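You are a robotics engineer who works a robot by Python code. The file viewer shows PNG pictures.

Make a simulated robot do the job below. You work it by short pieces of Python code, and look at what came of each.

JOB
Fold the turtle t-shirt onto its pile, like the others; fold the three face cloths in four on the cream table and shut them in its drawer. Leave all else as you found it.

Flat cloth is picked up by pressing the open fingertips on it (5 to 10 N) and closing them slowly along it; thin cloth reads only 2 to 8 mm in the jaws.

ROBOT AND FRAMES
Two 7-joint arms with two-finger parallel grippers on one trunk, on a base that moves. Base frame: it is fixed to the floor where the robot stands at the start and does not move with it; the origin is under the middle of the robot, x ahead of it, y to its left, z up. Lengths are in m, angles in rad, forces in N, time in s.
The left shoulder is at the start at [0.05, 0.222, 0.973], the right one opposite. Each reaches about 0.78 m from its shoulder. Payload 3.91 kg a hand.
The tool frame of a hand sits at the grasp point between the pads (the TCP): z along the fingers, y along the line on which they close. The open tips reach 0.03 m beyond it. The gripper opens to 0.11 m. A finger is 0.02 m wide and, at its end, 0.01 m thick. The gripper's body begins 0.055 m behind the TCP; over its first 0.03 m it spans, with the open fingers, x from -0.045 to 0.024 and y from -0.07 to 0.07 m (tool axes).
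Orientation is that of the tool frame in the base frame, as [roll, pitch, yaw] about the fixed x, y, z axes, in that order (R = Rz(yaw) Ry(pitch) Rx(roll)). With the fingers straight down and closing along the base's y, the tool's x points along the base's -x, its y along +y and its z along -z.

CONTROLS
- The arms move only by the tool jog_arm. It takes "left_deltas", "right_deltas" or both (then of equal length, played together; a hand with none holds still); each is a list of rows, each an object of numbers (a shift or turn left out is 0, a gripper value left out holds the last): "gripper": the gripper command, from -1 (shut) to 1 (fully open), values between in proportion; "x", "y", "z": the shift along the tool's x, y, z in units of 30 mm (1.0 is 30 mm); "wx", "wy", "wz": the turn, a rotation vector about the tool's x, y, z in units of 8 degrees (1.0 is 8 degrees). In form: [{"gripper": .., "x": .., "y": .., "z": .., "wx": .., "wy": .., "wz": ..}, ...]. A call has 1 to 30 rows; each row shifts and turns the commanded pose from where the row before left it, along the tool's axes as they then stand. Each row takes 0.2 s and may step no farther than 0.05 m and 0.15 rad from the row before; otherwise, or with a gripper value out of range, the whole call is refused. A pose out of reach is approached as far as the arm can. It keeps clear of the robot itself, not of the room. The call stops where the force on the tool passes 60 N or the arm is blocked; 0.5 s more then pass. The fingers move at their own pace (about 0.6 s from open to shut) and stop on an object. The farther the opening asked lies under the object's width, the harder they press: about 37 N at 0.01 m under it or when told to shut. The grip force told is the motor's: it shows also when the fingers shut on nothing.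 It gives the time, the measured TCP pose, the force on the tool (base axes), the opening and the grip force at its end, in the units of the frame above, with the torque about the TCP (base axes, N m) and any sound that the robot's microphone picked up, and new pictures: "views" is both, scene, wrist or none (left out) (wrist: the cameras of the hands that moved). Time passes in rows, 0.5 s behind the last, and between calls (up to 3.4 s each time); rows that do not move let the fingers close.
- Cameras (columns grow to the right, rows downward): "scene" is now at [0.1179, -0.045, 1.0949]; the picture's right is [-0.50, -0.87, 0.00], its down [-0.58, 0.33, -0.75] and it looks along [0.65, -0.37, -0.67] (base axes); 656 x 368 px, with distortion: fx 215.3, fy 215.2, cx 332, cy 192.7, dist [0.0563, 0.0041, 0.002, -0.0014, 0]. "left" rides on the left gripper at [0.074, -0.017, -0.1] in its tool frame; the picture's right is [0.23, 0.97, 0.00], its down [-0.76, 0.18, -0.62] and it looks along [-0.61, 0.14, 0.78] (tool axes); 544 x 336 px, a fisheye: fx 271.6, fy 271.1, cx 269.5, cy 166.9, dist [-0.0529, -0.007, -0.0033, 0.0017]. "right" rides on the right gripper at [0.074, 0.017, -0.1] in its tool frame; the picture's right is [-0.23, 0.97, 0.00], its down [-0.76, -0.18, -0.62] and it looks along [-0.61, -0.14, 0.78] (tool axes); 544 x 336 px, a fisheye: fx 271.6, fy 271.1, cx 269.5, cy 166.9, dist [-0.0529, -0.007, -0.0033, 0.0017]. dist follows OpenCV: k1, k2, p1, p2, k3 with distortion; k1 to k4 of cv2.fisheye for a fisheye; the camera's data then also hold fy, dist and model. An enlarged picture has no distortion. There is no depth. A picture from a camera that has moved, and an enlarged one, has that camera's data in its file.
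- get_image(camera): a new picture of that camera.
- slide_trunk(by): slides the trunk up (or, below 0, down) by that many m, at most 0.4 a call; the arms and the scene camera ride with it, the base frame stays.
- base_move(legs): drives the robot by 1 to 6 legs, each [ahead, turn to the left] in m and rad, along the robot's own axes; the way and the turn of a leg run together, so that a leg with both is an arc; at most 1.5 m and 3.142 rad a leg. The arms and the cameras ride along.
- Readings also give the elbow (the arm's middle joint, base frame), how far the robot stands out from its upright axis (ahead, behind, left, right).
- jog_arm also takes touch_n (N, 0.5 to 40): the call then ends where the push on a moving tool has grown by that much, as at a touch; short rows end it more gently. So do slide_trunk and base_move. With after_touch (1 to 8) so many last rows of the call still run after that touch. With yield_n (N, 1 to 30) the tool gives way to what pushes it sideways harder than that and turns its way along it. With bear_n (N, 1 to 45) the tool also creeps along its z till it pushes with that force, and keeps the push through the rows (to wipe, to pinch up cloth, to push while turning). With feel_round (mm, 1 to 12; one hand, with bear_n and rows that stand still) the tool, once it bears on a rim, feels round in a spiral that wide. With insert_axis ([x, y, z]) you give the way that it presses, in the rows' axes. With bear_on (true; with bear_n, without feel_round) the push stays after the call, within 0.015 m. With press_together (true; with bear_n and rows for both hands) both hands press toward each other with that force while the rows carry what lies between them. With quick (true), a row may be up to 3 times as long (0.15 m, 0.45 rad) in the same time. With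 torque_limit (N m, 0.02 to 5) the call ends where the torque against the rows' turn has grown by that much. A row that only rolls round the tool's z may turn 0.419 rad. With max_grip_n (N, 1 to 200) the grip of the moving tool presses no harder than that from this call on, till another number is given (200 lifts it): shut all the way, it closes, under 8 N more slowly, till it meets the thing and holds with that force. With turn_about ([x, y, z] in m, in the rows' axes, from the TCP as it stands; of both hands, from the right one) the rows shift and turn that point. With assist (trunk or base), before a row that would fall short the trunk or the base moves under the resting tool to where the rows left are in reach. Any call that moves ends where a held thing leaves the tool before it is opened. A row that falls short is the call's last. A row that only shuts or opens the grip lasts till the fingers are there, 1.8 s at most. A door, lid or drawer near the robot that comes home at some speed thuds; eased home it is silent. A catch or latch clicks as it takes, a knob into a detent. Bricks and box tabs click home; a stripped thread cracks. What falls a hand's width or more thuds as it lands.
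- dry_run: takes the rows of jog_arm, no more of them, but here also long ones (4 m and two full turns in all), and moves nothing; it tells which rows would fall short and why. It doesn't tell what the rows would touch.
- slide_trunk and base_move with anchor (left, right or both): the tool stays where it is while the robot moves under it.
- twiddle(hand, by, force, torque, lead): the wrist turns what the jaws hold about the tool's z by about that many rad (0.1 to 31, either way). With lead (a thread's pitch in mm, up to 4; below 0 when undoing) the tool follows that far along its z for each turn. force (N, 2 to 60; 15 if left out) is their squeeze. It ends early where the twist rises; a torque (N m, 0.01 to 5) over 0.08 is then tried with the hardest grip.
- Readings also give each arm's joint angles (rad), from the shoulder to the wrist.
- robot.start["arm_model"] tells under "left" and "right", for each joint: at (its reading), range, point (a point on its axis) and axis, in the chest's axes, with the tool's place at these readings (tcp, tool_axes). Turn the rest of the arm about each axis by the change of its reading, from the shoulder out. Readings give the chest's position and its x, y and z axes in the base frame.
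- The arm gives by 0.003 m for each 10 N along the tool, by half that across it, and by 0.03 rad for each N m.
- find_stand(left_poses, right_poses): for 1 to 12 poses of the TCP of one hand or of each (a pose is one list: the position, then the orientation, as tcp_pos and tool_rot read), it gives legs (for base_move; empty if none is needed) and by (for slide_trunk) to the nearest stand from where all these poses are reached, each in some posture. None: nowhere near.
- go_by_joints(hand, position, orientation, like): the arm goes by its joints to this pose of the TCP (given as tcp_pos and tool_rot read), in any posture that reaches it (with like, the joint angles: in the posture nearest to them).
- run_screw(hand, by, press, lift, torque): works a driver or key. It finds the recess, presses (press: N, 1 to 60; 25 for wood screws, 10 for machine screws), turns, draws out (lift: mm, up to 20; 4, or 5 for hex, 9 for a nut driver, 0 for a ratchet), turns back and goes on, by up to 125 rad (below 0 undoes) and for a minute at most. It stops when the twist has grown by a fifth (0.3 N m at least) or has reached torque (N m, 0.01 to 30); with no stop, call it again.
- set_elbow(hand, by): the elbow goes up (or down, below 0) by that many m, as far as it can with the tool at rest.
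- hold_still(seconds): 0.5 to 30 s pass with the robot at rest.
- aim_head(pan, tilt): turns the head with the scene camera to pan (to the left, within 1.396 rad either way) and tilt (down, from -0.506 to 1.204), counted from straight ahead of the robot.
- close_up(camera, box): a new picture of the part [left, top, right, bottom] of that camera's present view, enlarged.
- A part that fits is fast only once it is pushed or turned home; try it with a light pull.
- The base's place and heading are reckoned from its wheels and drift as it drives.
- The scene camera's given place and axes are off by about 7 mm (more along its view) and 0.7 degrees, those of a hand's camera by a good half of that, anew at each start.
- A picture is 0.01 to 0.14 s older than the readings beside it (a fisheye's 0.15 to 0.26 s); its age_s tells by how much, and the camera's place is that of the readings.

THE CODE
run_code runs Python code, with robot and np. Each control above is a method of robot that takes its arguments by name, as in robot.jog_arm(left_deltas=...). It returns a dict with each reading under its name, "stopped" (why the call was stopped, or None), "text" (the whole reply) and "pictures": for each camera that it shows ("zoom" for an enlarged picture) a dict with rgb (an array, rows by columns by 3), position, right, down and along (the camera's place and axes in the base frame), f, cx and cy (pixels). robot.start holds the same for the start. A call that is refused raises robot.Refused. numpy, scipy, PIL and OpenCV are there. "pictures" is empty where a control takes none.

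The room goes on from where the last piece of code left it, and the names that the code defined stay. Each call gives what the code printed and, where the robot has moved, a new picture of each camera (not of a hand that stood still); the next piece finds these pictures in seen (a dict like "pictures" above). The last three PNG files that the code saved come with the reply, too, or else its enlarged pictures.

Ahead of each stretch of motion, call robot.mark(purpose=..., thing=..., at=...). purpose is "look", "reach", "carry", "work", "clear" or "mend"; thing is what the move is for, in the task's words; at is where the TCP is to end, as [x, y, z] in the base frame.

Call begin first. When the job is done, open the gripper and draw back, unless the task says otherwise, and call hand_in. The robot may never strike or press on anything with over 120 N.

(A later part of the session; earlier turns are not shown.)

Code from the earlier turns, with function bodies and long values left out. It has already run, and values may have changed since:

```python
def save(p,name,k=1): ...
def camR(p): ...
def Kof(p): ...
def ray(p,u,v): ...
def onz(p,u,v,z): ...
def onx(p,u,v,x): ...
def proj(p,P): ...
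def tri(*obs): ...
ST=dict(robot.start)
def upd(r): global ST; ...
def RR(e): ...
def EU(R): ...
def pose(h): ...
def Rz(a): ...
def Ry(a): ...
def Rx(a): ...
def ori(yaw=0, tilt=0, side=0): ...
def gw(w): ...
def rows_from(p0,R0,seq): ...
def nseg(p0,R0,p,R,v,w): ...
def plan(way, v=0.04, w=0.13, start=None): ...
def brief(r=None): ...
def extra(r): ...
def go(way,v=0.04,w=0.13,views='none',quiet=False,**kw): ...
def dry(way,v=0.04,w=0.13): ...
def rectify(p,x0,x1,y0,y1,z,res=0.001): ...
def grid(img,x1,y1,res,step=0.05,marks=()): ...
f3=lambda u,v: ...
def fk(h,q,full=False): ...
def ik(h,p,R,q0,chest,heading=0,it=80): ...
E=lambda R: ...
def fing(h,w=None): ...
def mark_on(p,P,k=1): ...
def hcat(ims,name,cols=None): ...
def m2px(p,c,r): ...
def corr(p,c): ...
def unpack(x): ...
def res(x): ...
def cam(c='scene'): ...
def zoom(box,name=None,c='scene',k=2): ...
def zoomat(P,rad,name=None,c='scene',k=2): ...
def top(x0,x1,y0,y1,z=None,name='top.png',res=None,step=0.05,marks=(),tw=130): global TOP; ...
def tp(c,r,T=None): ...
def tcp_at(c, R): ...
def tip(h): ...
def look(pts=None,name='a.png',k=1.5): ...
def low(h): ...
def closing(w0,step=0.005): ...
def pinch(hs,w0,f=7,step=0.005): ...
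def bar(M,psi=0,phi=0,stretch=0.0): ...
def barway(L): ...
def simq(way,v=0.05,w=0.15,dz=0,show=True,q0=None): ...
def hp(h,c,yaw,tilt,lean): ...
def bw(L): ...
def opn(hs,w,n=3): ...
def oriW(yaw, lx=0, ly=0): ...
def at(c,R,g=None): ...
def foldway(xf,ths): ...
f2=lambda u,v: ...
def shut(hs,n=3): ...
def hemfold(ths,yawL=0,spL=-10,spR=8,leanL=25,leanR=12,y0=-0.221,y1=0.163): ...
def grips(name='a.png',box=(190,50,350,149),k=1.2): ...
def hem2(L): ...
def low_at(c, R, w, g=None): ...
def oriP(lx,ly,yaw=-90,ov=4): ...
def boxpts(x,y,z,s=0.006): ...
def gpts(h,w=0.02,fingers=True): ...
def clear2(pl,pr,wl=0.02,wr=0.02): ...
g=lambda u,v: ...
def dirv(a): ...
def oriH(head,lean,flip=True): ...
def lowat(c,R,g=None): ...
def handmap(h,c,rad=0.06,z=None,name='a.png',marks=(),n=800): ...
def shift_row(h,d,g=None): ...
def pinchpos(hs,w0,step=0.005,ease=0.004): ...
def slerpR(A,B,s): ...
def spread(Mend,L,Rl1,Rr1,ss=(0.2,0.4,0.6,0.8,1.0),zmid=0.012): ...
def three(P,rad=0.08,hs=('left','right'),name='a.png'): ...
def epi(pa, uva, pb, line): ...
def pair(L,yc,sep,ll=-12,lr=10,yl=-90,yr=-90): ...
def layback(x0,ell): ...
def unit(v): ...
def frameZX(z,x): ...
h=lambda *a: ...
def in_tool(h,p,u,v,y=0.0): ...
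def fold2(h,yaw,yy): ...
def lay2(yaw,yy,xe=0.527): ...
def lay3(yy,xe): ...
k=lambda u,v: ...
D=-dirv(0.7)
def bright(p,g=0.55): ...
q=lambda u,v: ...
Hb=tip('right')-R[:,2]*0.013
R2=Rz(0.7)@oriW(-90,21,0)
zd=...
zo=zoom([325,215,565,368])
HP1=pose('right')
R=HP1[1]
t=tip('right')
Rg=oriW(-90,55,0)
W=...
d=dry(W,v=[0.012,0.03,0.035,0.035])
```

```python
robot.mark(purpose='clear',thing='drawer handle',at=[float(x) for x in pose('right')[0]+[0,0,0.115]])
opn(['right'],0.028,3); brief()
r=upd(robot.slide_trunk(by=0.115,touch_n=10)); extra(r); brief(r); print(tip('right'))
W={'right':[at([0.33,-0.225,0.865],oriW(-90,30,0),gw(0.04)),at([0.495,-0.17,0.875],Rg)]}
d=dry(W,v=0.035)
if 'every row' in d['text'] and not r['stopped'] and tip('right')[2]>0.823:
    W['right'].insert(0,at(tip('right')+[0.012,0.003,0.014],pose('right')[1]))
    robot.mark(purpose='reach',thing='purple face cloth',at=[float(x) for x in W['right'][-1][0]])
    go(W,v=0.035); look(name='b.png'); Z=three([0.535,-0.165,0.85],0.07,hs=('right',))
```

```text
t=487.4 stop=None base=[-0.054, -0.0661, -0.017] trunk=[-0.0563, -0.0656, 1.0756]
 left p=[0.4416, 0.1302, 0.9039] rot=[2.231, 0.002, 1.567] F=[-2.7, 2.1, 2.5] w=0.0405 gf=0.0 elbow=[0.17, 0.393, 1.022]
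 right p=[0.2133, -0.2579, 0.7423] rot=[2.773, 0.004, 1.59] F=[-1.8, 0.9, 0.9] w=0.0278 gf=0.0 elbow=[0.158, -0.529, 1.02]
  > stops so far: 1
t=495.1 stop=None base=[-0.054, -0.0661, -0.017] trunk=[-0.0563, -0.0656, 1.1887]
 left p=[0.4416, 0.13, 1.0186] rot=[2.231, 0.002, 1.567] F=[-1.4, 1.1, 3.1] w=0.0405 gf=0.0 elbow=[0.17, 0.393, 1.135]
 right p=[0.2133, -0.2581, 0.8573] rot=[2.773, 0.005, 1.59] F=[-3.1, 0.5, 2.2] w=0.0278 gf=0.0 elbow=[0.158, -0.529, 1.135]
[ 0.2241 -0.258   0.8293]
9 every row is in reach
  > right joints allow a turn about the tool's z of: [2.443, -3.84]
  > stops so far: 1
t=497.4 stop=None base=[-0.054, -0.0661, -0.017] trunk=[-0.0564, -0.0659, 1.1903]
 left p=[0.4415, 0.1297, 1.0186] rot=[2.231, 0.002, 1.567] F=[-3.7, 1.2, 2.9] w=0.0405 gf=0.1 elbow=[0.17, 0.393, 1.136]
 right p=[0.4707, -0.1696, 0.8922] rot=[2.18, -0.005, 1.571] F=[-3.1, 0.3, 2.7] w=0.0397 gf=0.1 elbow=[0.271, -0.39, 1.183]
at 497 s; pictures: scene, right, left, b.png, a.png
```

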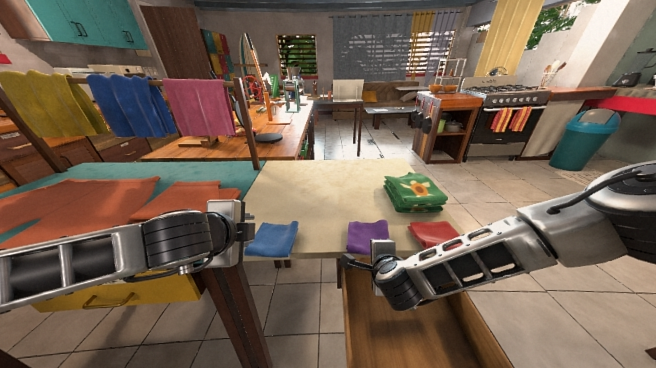

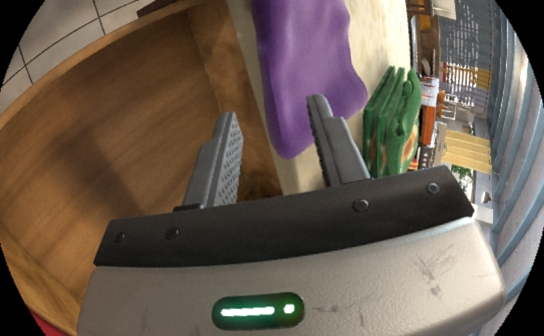

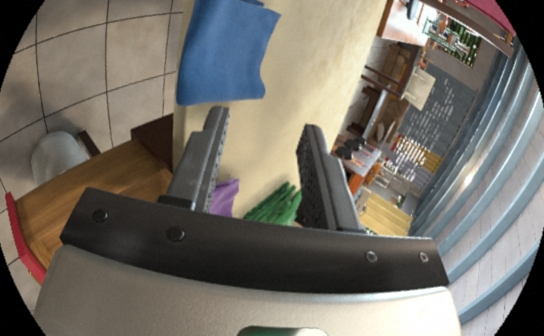

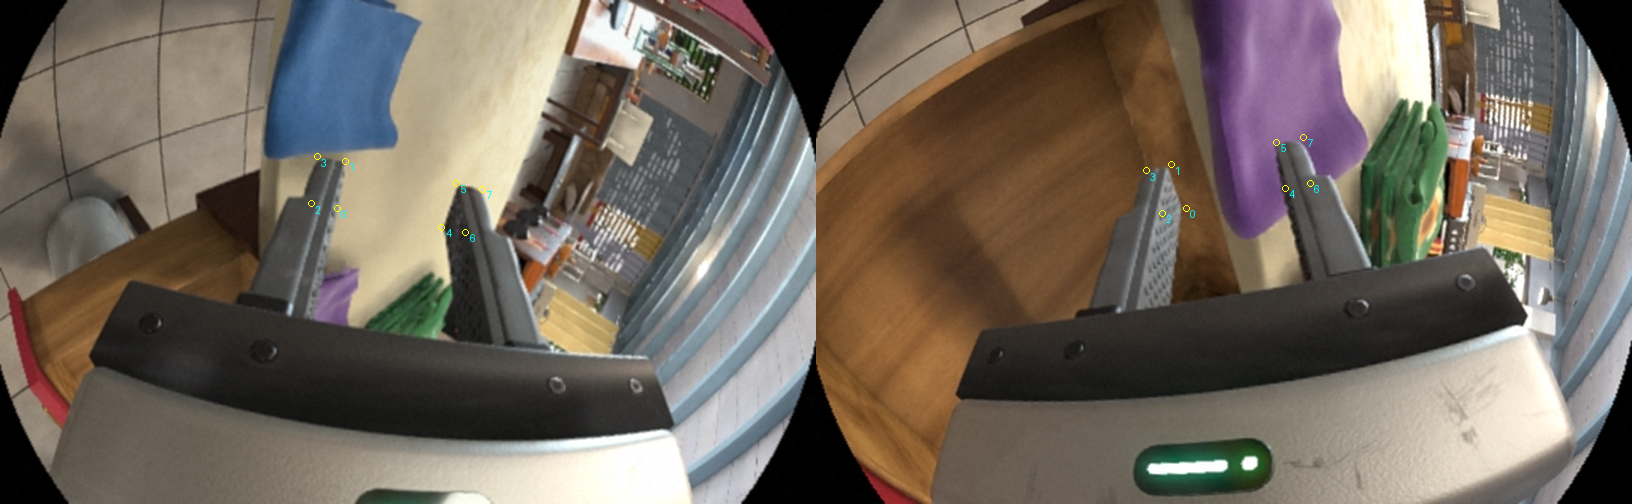

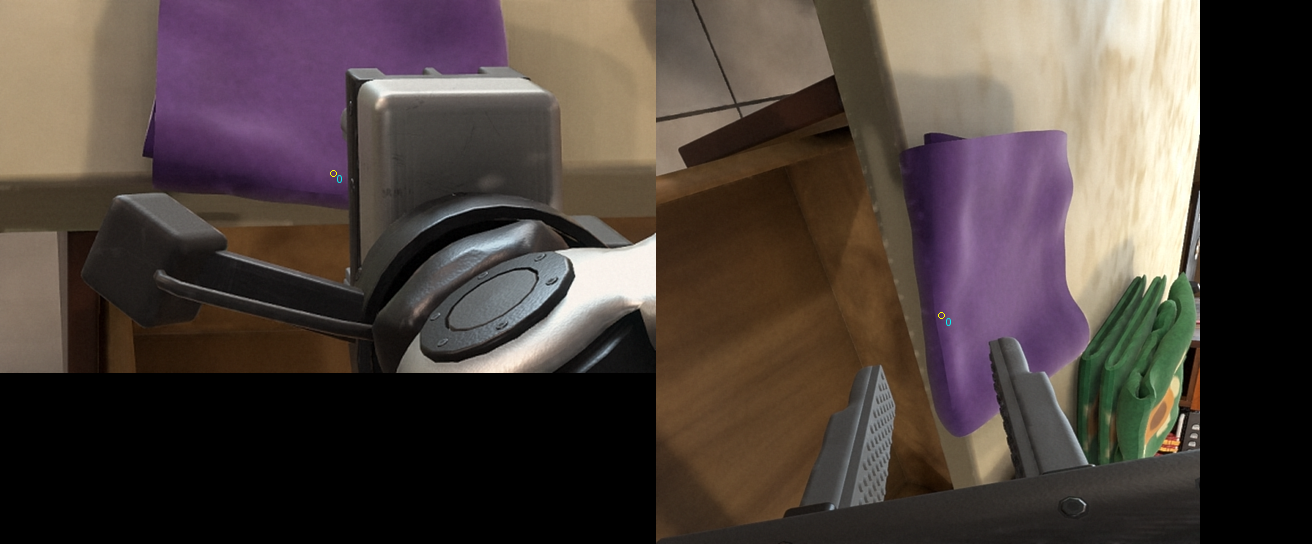

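```python
zr=Z['right']
for uv in[(902,153),(912,240),(922,310),(930,380),(945,428)]: print('spine',onz(zr,uv[0]-656,uv[1],0.845))
for uv in[(880,40),(900,125),(968,470)]: print('edge top',onz(zr,uv[0]-656,uv[1],0.838))
for uv in[(828,50),(865,180),(952,480)]: print('edge low',onx(zr,uv[0]-656,uv[1],0.544))
print('floor corner',tri((zr,793-656,197),(zd,*q(152,171))))
for uv in[(820,265),(850,335)]: print(epi(zr,(uv[0]-656,uv[1]),zd,[q(152,171),q(612,158)]))
pr=cam('right'); pl=cam('left')
a=zoom([20,0,260,150],c='right'); b=zoom([0,100,200,300],c='left'); hcat([mark_on(bright(z,0.7),[[0,0,0]],1.4) for z in(b,a)],'a.png')
```

```text
spine [ 0.5403 -0.1024  0.845 ]
spine [ 0.5335 -0.1314  0.845 ]
spine [ 0.5285 -0.1595  0.845 ]
spine [ 0.521  -0.1922  0.845 ]
spine [ 0.5224 -0.2236  0.845 ]
edge top [ 0.5515 -0.0696  0.838 ]
edge top [ 0.5519 -0.094   0.838 ]
edge top [ 0.5412 -0.2752  0.838 ]
edge low [ 0.544  -0.067   0.8191]
edge low [ 0.544  -0.1082  0.8187]
edge low [ 0.544  -0.2942  0.8188]
floor corner (array([ 0.6354, -0.1116,  0.6507]), [0.0029, 0.0029])
(array([ 0.6282, -0.1657,  0.6595]), np.float64(0.2))
(array([ 0.6367, -0.2358,  0.6523]), np.float64(0.2))
at 497 s; pictures: a.png
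```

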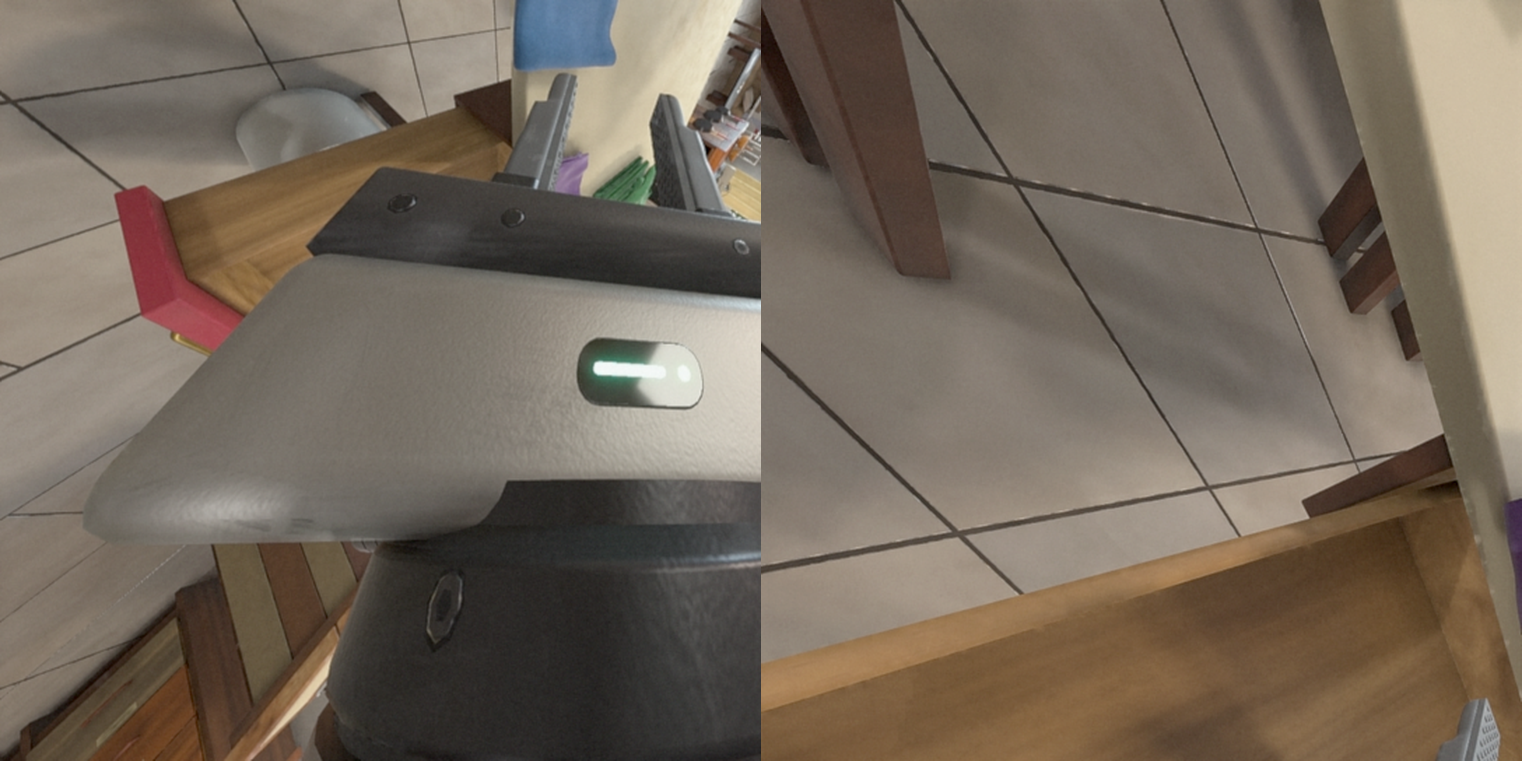

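```python
zr_floor=zr
print(onx(b,117/1.4,193/1.4,0.2505),onx(b,141/1.4,316/1.4,0.2505))
Rg=Rz(-3)@oriW(-90,55,0); yy=-0.172
W={'right':[at([0.513,yy,0.848],Rg,gw(0.048)),at([0.547,yy,0.850],Rg),at([0.5535,yy,0.8535],Rg)]}
d=dry(W,v=[0.015,0.01,0.007])
if 'every row' in d['text']:
    robot.mark(purpose='reach',thing='purple face cloth',at=[float(x) for x in W['right'][-1][0]])
    go(W,v=[0.015,0.01,0.007]); save(zoom((170,0,400,190),c='right'),'a.png',1.6)
```

```text
[ 0.2505 -0.0943  0.6437] [ 0.2505 -0.0883  0.7972]
9 every row is in reach
  > right joints allow a turn about the tool's z of: [2.618, -3.665]
  > stops so far: 1
t=499.5 stop=None base=[-0.054, -0.0661, -0.017] trunk=[-0.0563, -0.0656, 1.1895]
 left p=[0.4416, 0.13, 1.0188] rot=[2.231, 0.002, 1.567] F=[-3.7, 1.3, 2.7] w=0.0405 gf=0.1 elbow=[0.17, 0.393, 1.136]
 right p=[0.5287, -0.1715, 0.87] rot=[2.18, 0.005, 1.518] F=[-2.7, -0.9, 1.9] w=0.0478 gf=0.1 elbow=[0.278, -0.363, 1.163]
at 499 s; pictures: scene, right, a.png
```

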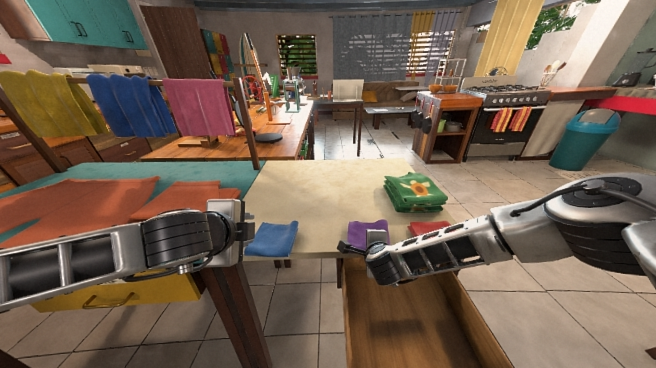

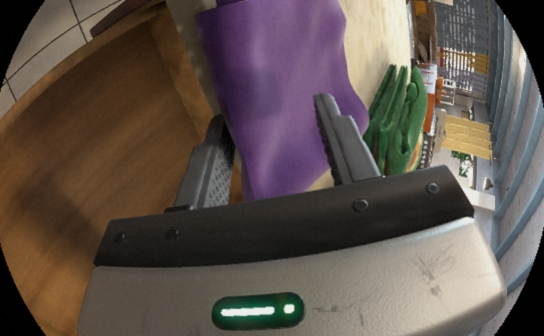

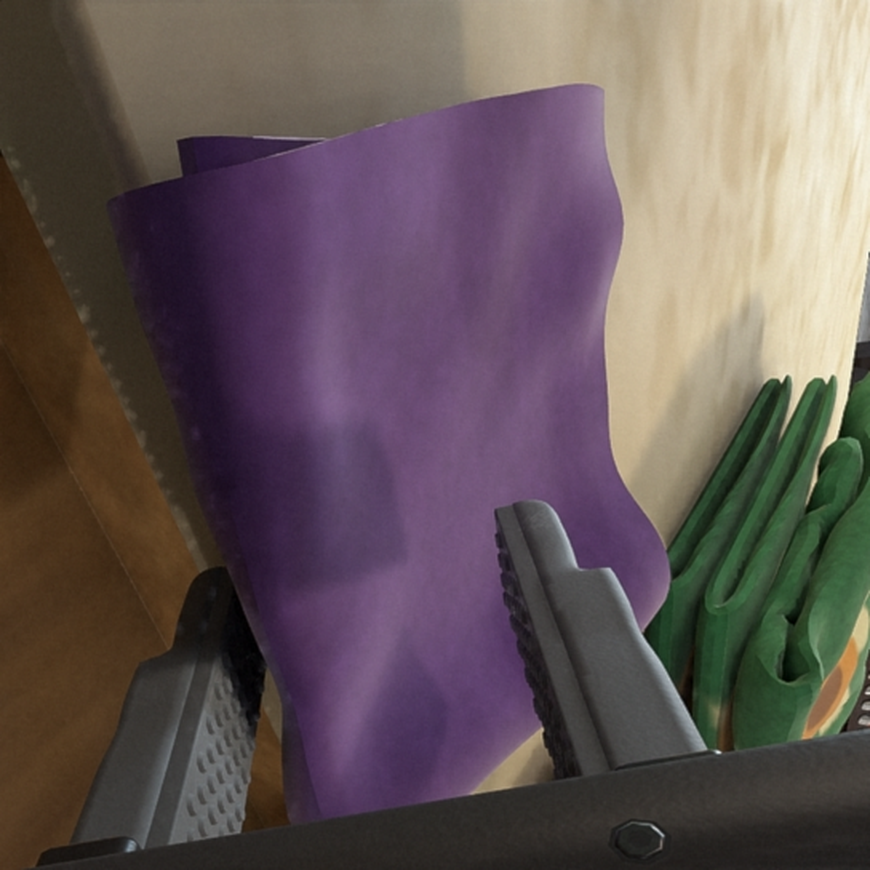

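```python
shut(['right'],4); brief(); save(zoom((170,0,400,190),c='right'),'a.png',1.6)
pr=cam('right'); z2=zoom([90,0,230,120],c='right'); save(bright(z2,0.7),'b.png',1.5)
```

```text
t=500.6 stop=None base=[-0.054, -0.0661, -0.017] trunk=[-0.0563, -0.0656, 1.1895]
 left p=[0.4416, 0.1301, 1.0187] rot=[2.231, 0.002, 1.567] F=[-2.7, 0.9, 2.3] w=0.0405 gf=0.0 elbow=[0.17, 0.393, 1.136]
 right p=[0.5289, -0.1711, 0.8703] rot=[2.187, 0.005, 1.522] F=[-2.3, 0.5, 3.4] w=0.0092 gf=36.8 elbow=[0.278, -0.363, 1.164]
at 501 s; pictures: scene, right, a.png, b.png
```

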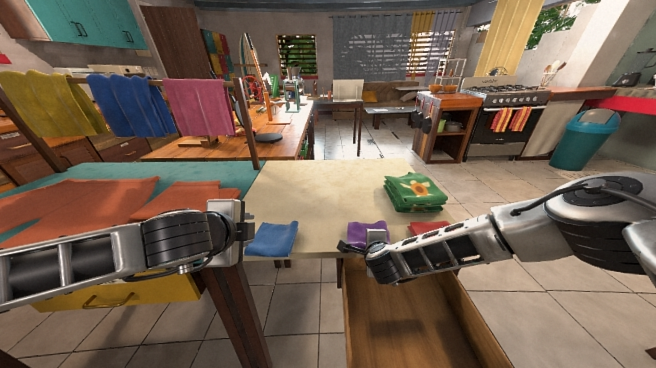

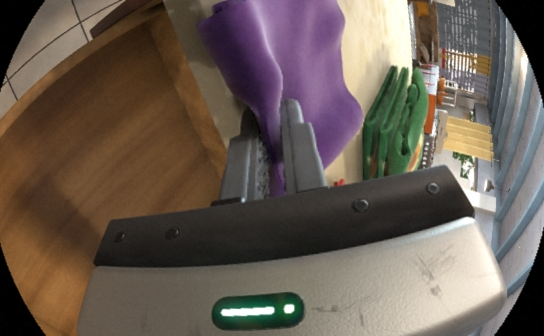

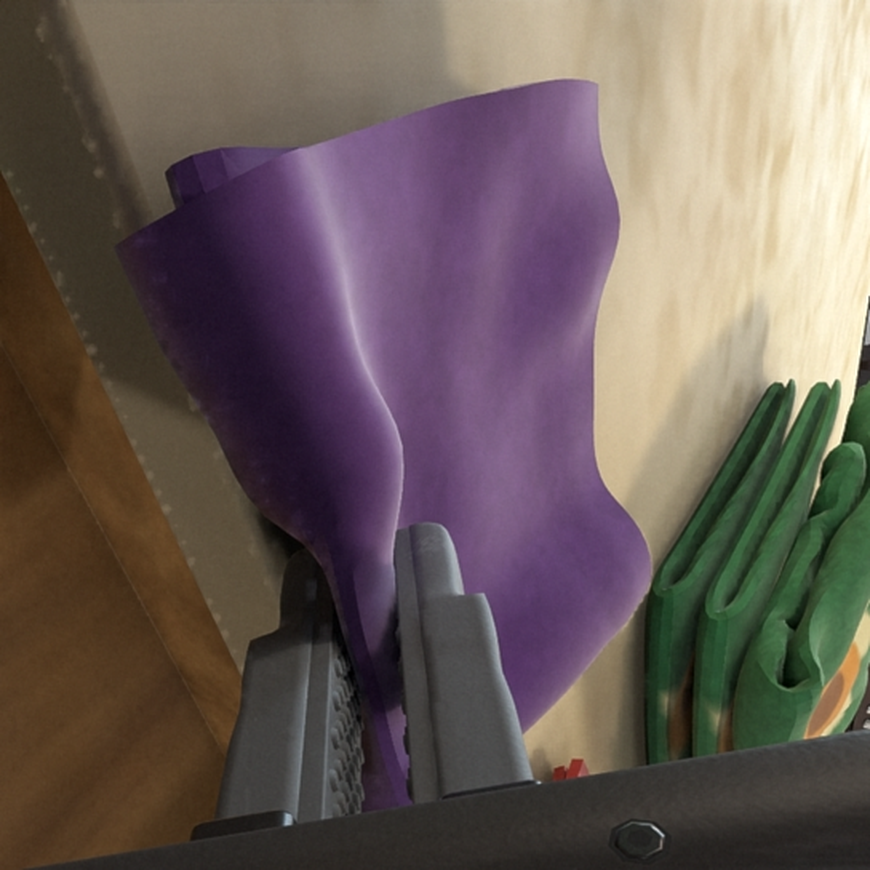

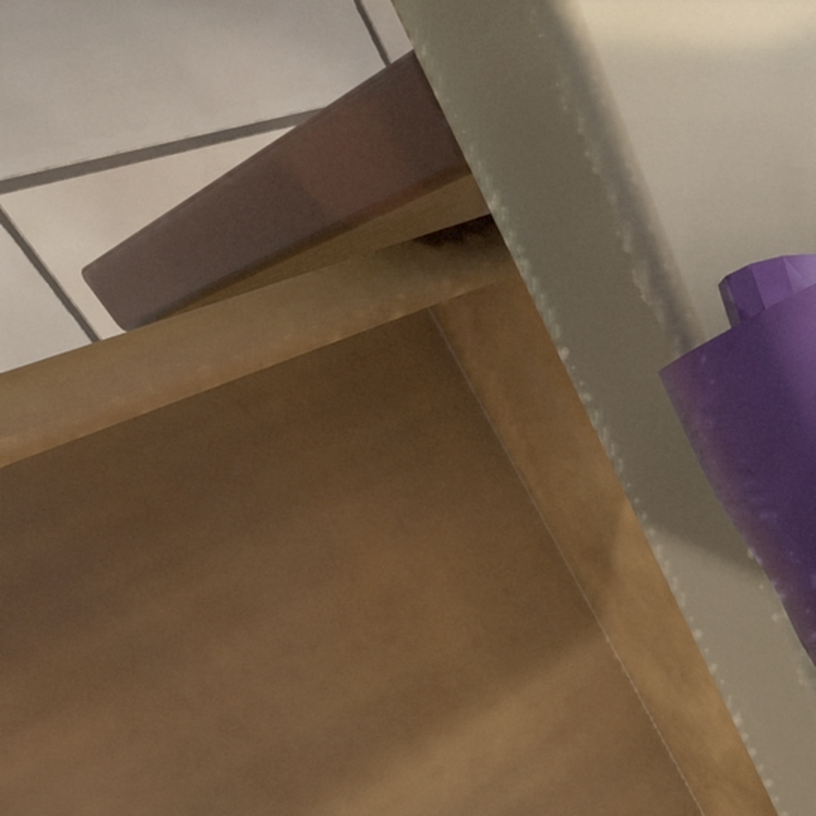

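```python
L2=[k(430,310),k(700,812),k(760,925)]
for uv in[(800,214),(820,265),(850,335)]: print(epi(zr_floor,(uv[0]-656,uv[1]),z2,L2))
for zf in(0.66,0.67,0.68,0.69): print(zf,onz(z2,*k(565,560),zf)[0],onz(zr_floor,820-656,265,zf)[0],onz(zd,*q(380,164),zf)[0])
for zw in(0.77,0.78,0.79): print('wall',zw,onz(z2,*k(0,467),zw),onz(z2,*k(0,373),zw))
```

```text
(array([ 0.5766, -0.1197,  0.7256]), np.float64(0.6))
(array([ 0.5773, -0.151 ,  0.7247]), np.float64(0.6))
(array([ 0.5717, -0.1991,  0.7345]), np.float64(0.6))
0.66 0.6143141521654969 0.6278094564622968 0.6304063562111436
0.67 0.6086014408331597 0.6199970942500355 0.6204358813860258
0.68 0.6028887295008226 0.612184732037774 0.6104654065609079
0.69 0.5971760181684855 0.6043723698255128 0.6004949317357902
wall 0.77 [ 0.4876 -0.0964  0.77  ] [ 0.4947 -0.0881  0.77  ]
wall 0.78 [ 0.4857 -0.0963  0.78  ] [ 0.4923 -0.0885  0.78  ]
wall 0.79 [ 0.4837 -0.0962  0.79  ] [ 0.4899 -0.0888  0.79  ]
at 501 s; pictures: none, as the robot has not moved
```

```python
yy=-0.176
W={'right':[at([x,yy,z],oriW(-90,l,0)) for x,z,l in[(0.54,0.895,55),(0.505,0.93,58),(0.445,0.915,62),(0.44,0.875,65),(0.462,0.838,67)]]}
d=dry(W,v=0.018)
if 'every row' in d['text']:
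    robot.mark(purpose='carry',thing='purple face cloth into the drawer',at=[0.405,yy,0.73])
    go(W,v=0.018); look(name='b.png'); save(cam(),'s.png',2); z3=zoom([60,0,330,200],c='right'); save(bright(z3,0.7),'a.png',1.5)
```

```text
16 right hand would fall short: row 11, 12, 13, 14, 15, 16 (row 11: joint 3, 5 at its end (1 is at the shoulder); short by 0.015 m and 0.017 rad; another posture of the arm reaches the last pose; with assist the robot looks for a place from which the rows are in reach)
at 501 s; pictures: scene
```

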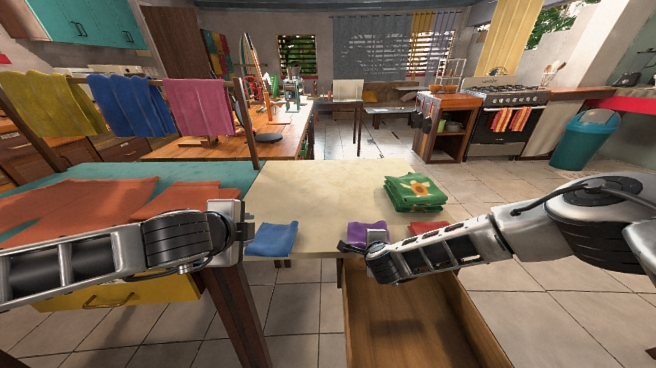

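```python
print(ST['right_joint angles'])
def path(L,yy,yaw=-90): return [at([x,yy,z],oriW(yaw,l,0)) for x,z,l in L]
for L in([(0.54,0.895,54),(0.505,0.935,52),(0.45,0.92,48),(0.445,0.875,50),(0.47,0.84,56),(0.518,0.82,63),(0.505,0.785,58),(0.47,0.745,48),(0.42,0.708,38),(0.39,0.715,36)],
         [(0.54,0.895,54),(0.505,0.935,50),(0.45,0.92,44),(0.445,0.875,45),(0.47,0.84,50),(0.518,0.82,58),(0.505,0.785,54),(0.47,0.745,46),(0.42,0.708,38),(0.39,0.715,36)]):
    W={'right':path(L,yy)}; d=dry(W,v=0.03)
simq(W)
```

```text
[1.527, 0.29, -2.251, 1.504, -2.786, 0.979, 0.482]
20 right hand would fall short: row 10, 11, 12 (row 10: joint 3, 5 at its end (1 is at the shoulder); short by 0.007 m and 0.017 rad; another posture of the arm reaches the last pose; with assist the robot looks for a place from which the rows are in reach)
20 right hand would fall short: row 12 (row 12: joint 3, 5 at its end (1 is at the shoulder); short by 0.017 m and 0.052 rad; another posture of the arm reaches the last pose; with assist the robot looks for a place from which the rows are in reach)
right 0 [ 1.65  0.37 -2.25  1.67 -2.74  0.98  0.43] 0.0001
right 3 [ 1.8   0.45 -2.23  1.94 -2.54  1.07  0.37] 0.0
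right 6 [ 1.72  0.2  -2.55  1.82 -2.78  1.02  0.82] 0.0
right 9 [ 1.54  0.11 -2.55  1.51 -2.78  0.96  0.8 ] 0.0208
right 12 [ 1.4   0.17 -2.55  1.58 -2.79  0.89  0.78] 0.0
right 13 [ 1.43  0.19 -2.55  1.7  -2.78  0.95  0.79] 0.0
at 501 s; pictures: scene
```

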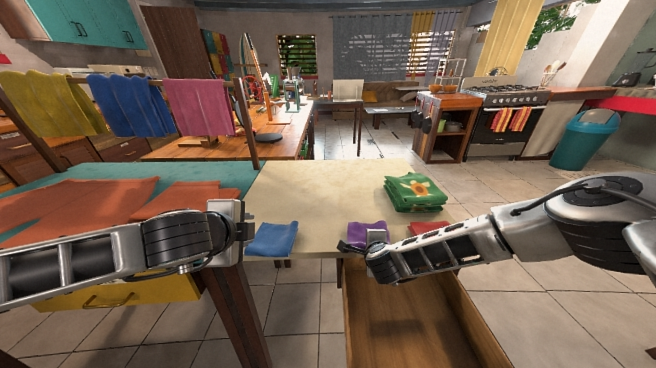

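```python
L=[(0.54,0.895,54),(0.505,0.935,51),(0.452,0.92,46),(0.447,0.875,46),(0.475,0.838,50)]
L2=[(0.52,0.82,53),(0.508,0.785,51),(0.47,0.745,45),(0.42,0.708,38),(0.39,0.715,36)]
d=dry({'right':path(L+L2,yy)},v=0.03)
if 'every row' in d['text']:
    robot.mark(purpose='carry',thing='purple face cloth into the drawer',at=[0.405,yy,0.73])
    go({'right':path(L,yy)},v=0.018); look(name='b.png'); save(cam(),'s.png',2); z3=zoom([60,0,330,200],c='right'); save(bright(z3,0.7),'a.png',1.5)
```

```text
20 every row is in reach
  > right joints allow a turn about the tool's z of: [2.618, -3.84]
  > stops so far: 1
t=504.1 stop=None base=[-0.054, -0.0661, -0.017] trunk=[-0.0563, -0.0656, 1.1905]
 left p=[0.4416, 0.13, 1.0187] rot=[2.231, 0.002, 1.567] F=[-1.7, 2.4, 2.9] w=0.0405 gf=0.1 elbow=[0.17, 0.393, 1.136]
 right p=[0.4523, -0.176, 0.8576] rot=[2.267, -0.002, 1.564] F=[-3.3, 0.7, 1.4] w=0.0092 gf=37.3 elbow=[0.27, -0.39, 1.169]
at 505 s; pictures: scene, right, b.png, s.png, a.png
```

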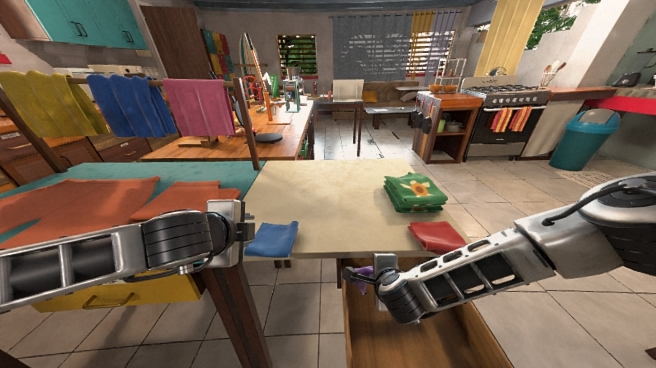

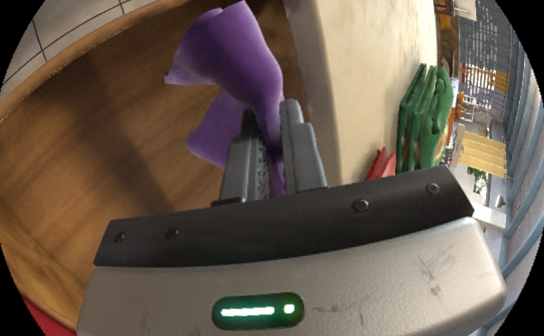

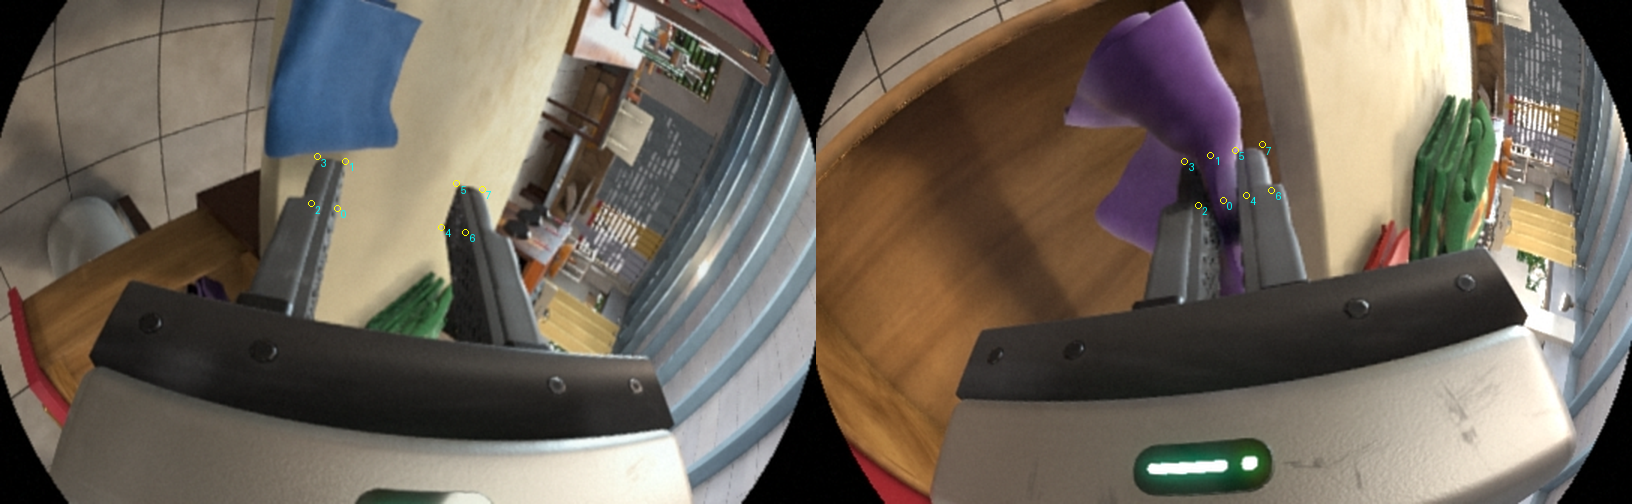

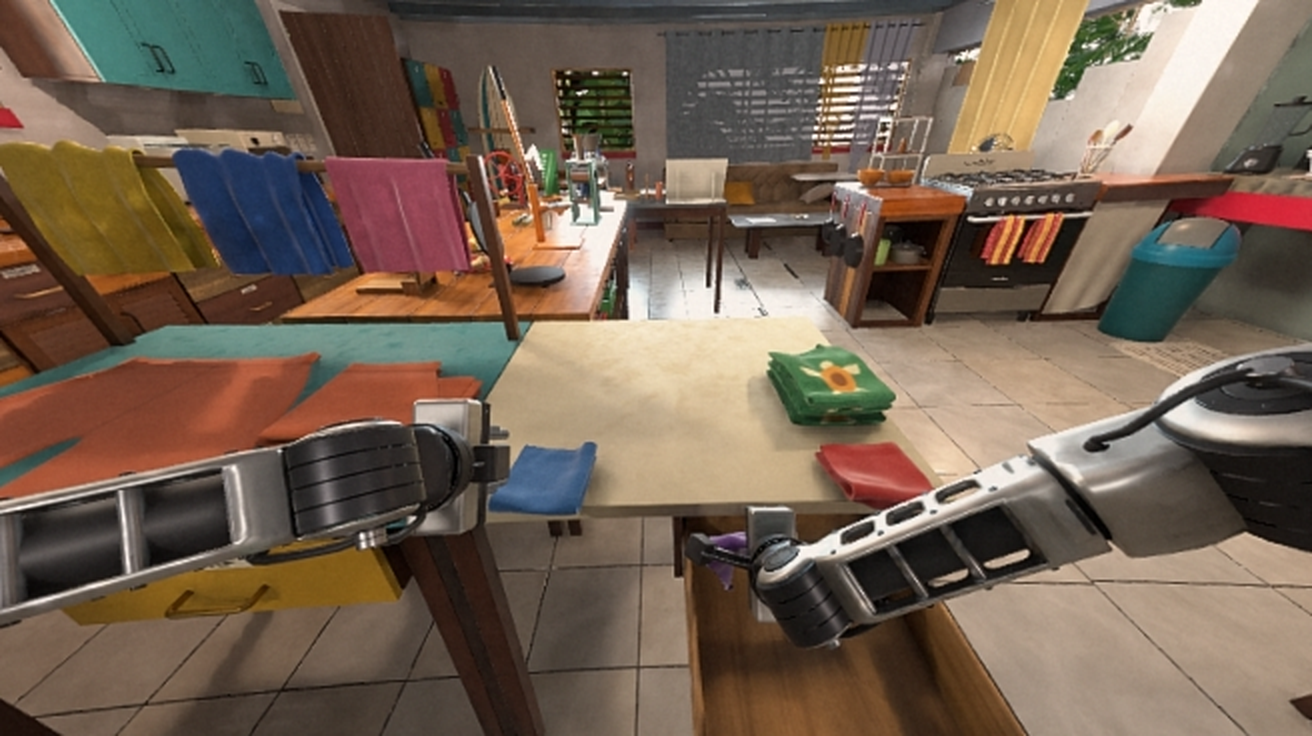

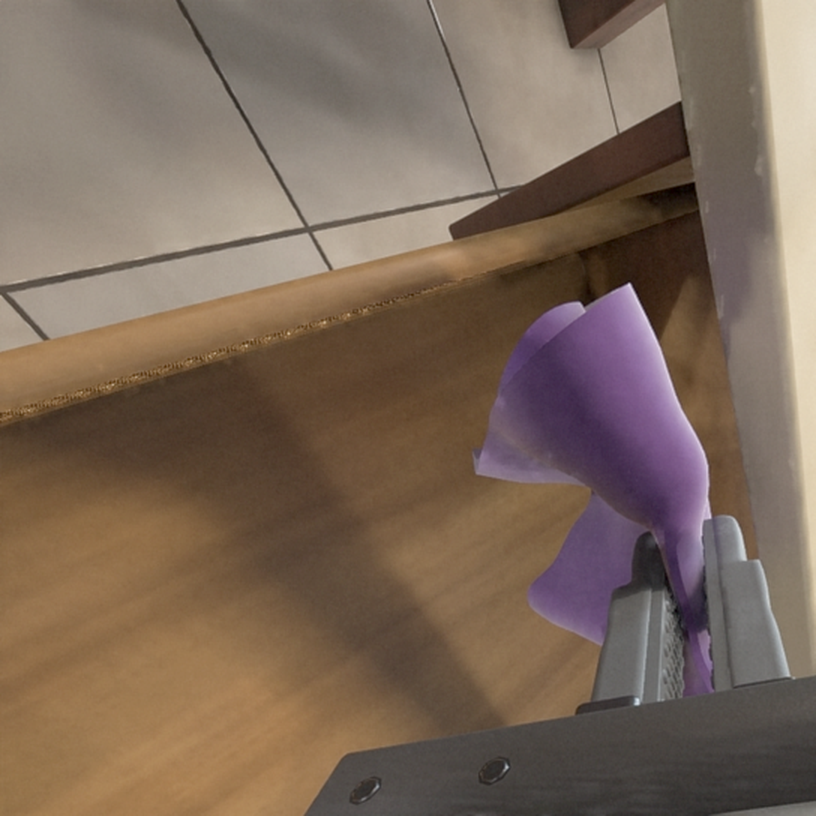

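```python
for zf in(0.64,0.66,0.68,0.70,0.72): print(zf,np.round([onz(z2,*k(450,347),zf)[0],onz(zr_floor,800-656,214,zf)[0],onz(z3,*k(581,272),zf)[0],onz(zd,*q(200,170),zf)[0]],4))
zs=zoomat([0.47,-0.15,0.78],0.07); hcat([mark_on(bright(zs,0.7),[[0,0,0]],1.5)],'a.png')
pl=cam('left'); print(z3['position'])
```

```text
0.64 [0.6254 0.6435 0.6354 0.6468]
0.66 [0.614  0.6279 0.6181 0.627 ]
0.68 [0.6026 0.6123 0.6007 0.6072]
0.7 [0.5912 0.5966 0.5834 0.5874]
0.72 [0.5798 0.581  0.5661 0.5676]
[ 0.3802 -0.1029  0.9346]
at 505 s; pictures: a.png
```

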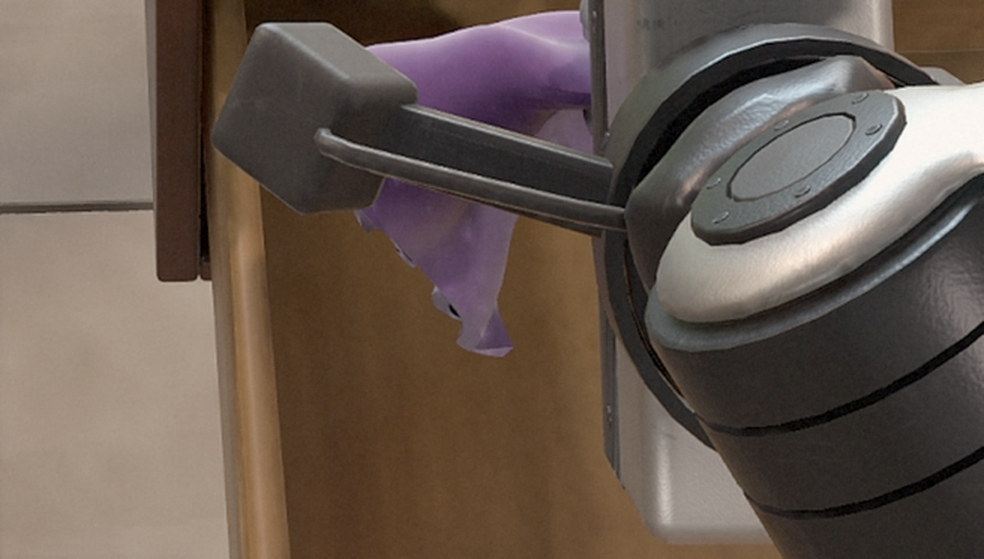

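```python
print(tri((zs,*k(505,352)),(z3,*k(477,474))),tri((zs,*k(460,345)),(z3,*k(473,452))))
for zz in(0.73,0.75,0.77): print(onz(z3,*k(529,600),zz))
print(tip('right'))
```

```text
(array([ 0.4598, -0.151 ,  0.7579]), [0.0022, 0.0022]) (array([ 0.4583, -0.1411,  0.7646]), [0.0006, 0.0006])
[ 0.4649 -0.2171  0.73  ]
[ 0.4566 -0.2059  0.75  ]
[ 0.4483 -0.1947  0.77  ]
[ 0.4753 -0.1761  0.8384]
at 505 s; pictures: none, as the robot has not moved
```

```python
yy=-0.182
W={'right':path([(0.505,0.826,6)],yy)}; d=dry(W,v=0.02,w=0.1)
if 'every row' in d['text']:
    go(W,v=0.02,w=0.1); upd(robot.hold_still(seconds=1))
    zs=zoomat([0.50,-0.18,0.77],0.09); z3=zoom([130,0,400,220],c='right'); hcat([mark_on(bright(z,0.7),[[0,0,0]],1.4) for z in(zs,z3)],'a.png'); print(zs['rgb'].shape,tip('right'))
```

```text
8 every row is in reach
  > right joints allow a turn about the tool's z of: [3.84, -2.094]
  > stops so far: 1
t=506.8 stop=None base=[-0.054, -0.0661, -0.017] trunk=[-0.0564, -0.0657, 1.1896]
 left p=[0.4416, 0.1299, 1.0188] rot=[2.231, 0.002, 1.567] F=[-2.7, 3.2, 3.3] w=0.0405 gf=0.1 elbow=[0.17, 0.393, 1.136]
 right p=[0.5023, -0.1813, 0.856] rot=[3.035, 0.002, 1.576] F=[-2.4, 1.3, 1.1] w=0.0089 gf=36.9 elbow=[0.281, -0.351, 1.163]
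(373, 656, 3) [ 0.5056 -0.1816  0.8261]
at 508 s; pictures: scene, right, a.png
```

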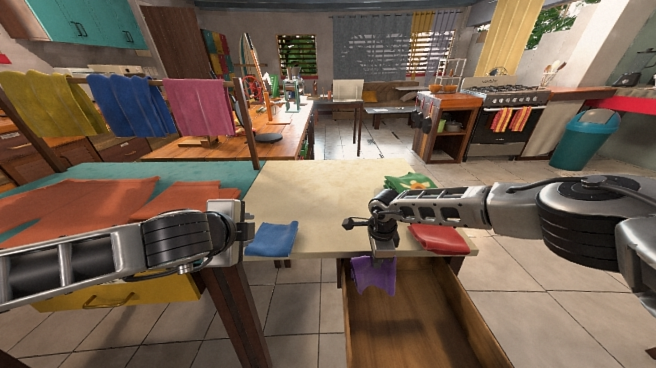

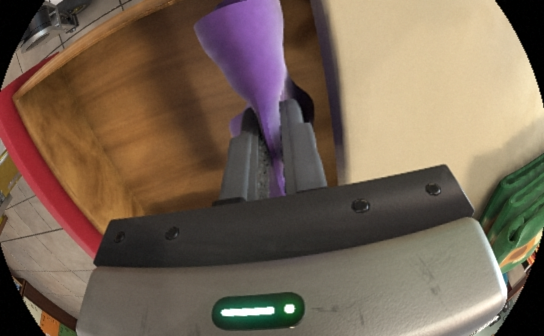

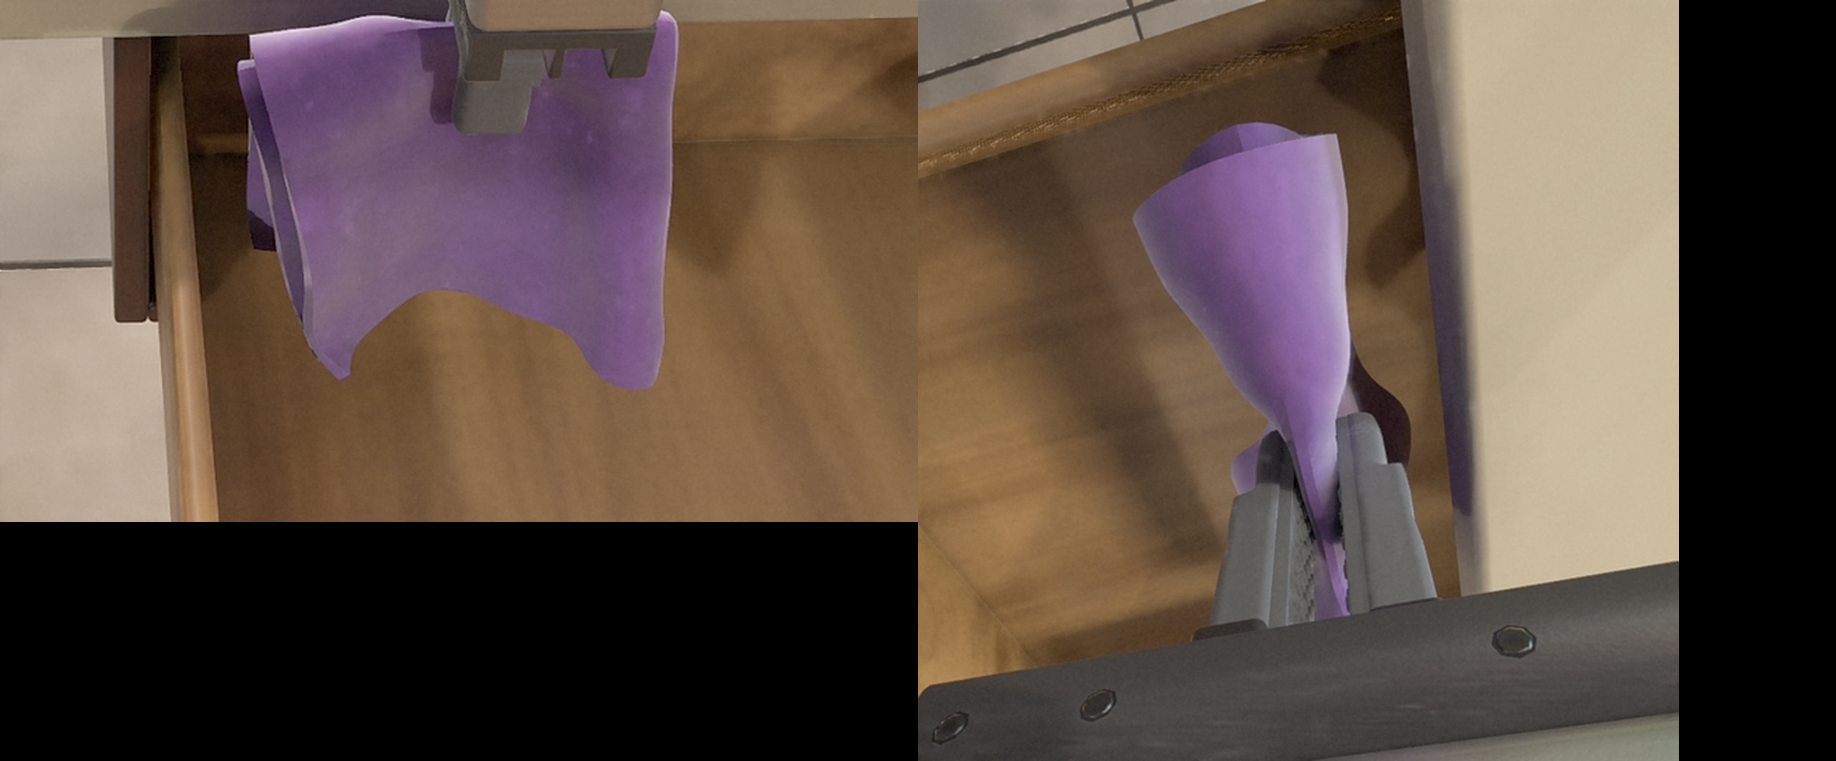

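```python
print(onz(zs,343/1.4,378/1.4,0.725),onz(zs,630/1.4,388/1.4,0.725))
L=[(0.519,0.808,8),(0.515,0.787,14),(0.485,0.768,24),(0.45,0.742,33),(0.42,0.718,34),(0.405,0.704,31)]
W={'right':path(L,yy)}; d=dry(W,v=0.013,w=0.1)
if 'every row' in d['text']:
    robot.mark(purpose='carry',thing='purple face cloth into the drawer',at=[float(x) for x in W['right'][-1][0]])
    go(W,v=0.013,w=0.1)
    zs=zoomat([0.46,-0.18,0.70],0.11); z3=zoom([130,0,460,250],c='right'); hcat([mark_on(bright(z,0.7),[[0,0,0]],1.4) for z in(zs,z3)],'a.png'); print(tip('right'))
```

```text
[ 0.4833 -0.1436  0.725 ] [ 0.4786 -0.233   0.725 ]
17 every row is in reach
  > right joints allow a turn about the tool's z of: [3.142, -3.665]
  > stops so far: 1
t=512.0 stop=None base=[-0.054, -0.0661, -0.017] trunk=[-0.0563, -0.0655, 1.1906]
 left p=[0.4416, 0.1301, 1.0187] rot=[2.231, 0.002, 1.567] F=[-2.2, 3.7, 1.9] w=0.0405 gf=0.0 elbow=[0.17, 0.393, 1.136]
 right p=[0.3888, -0.1815, 0.7305] rot=[2.6, 0.0, 1.571] F=[-0.9, 0.0, 0.4] w=0.0089 gf=36.5 elbow=[0.253, -0.389, 1.091]
[ 0.4043 -0.1815  0.7048]
at 512 s; pictures: scene, right, a.png
```

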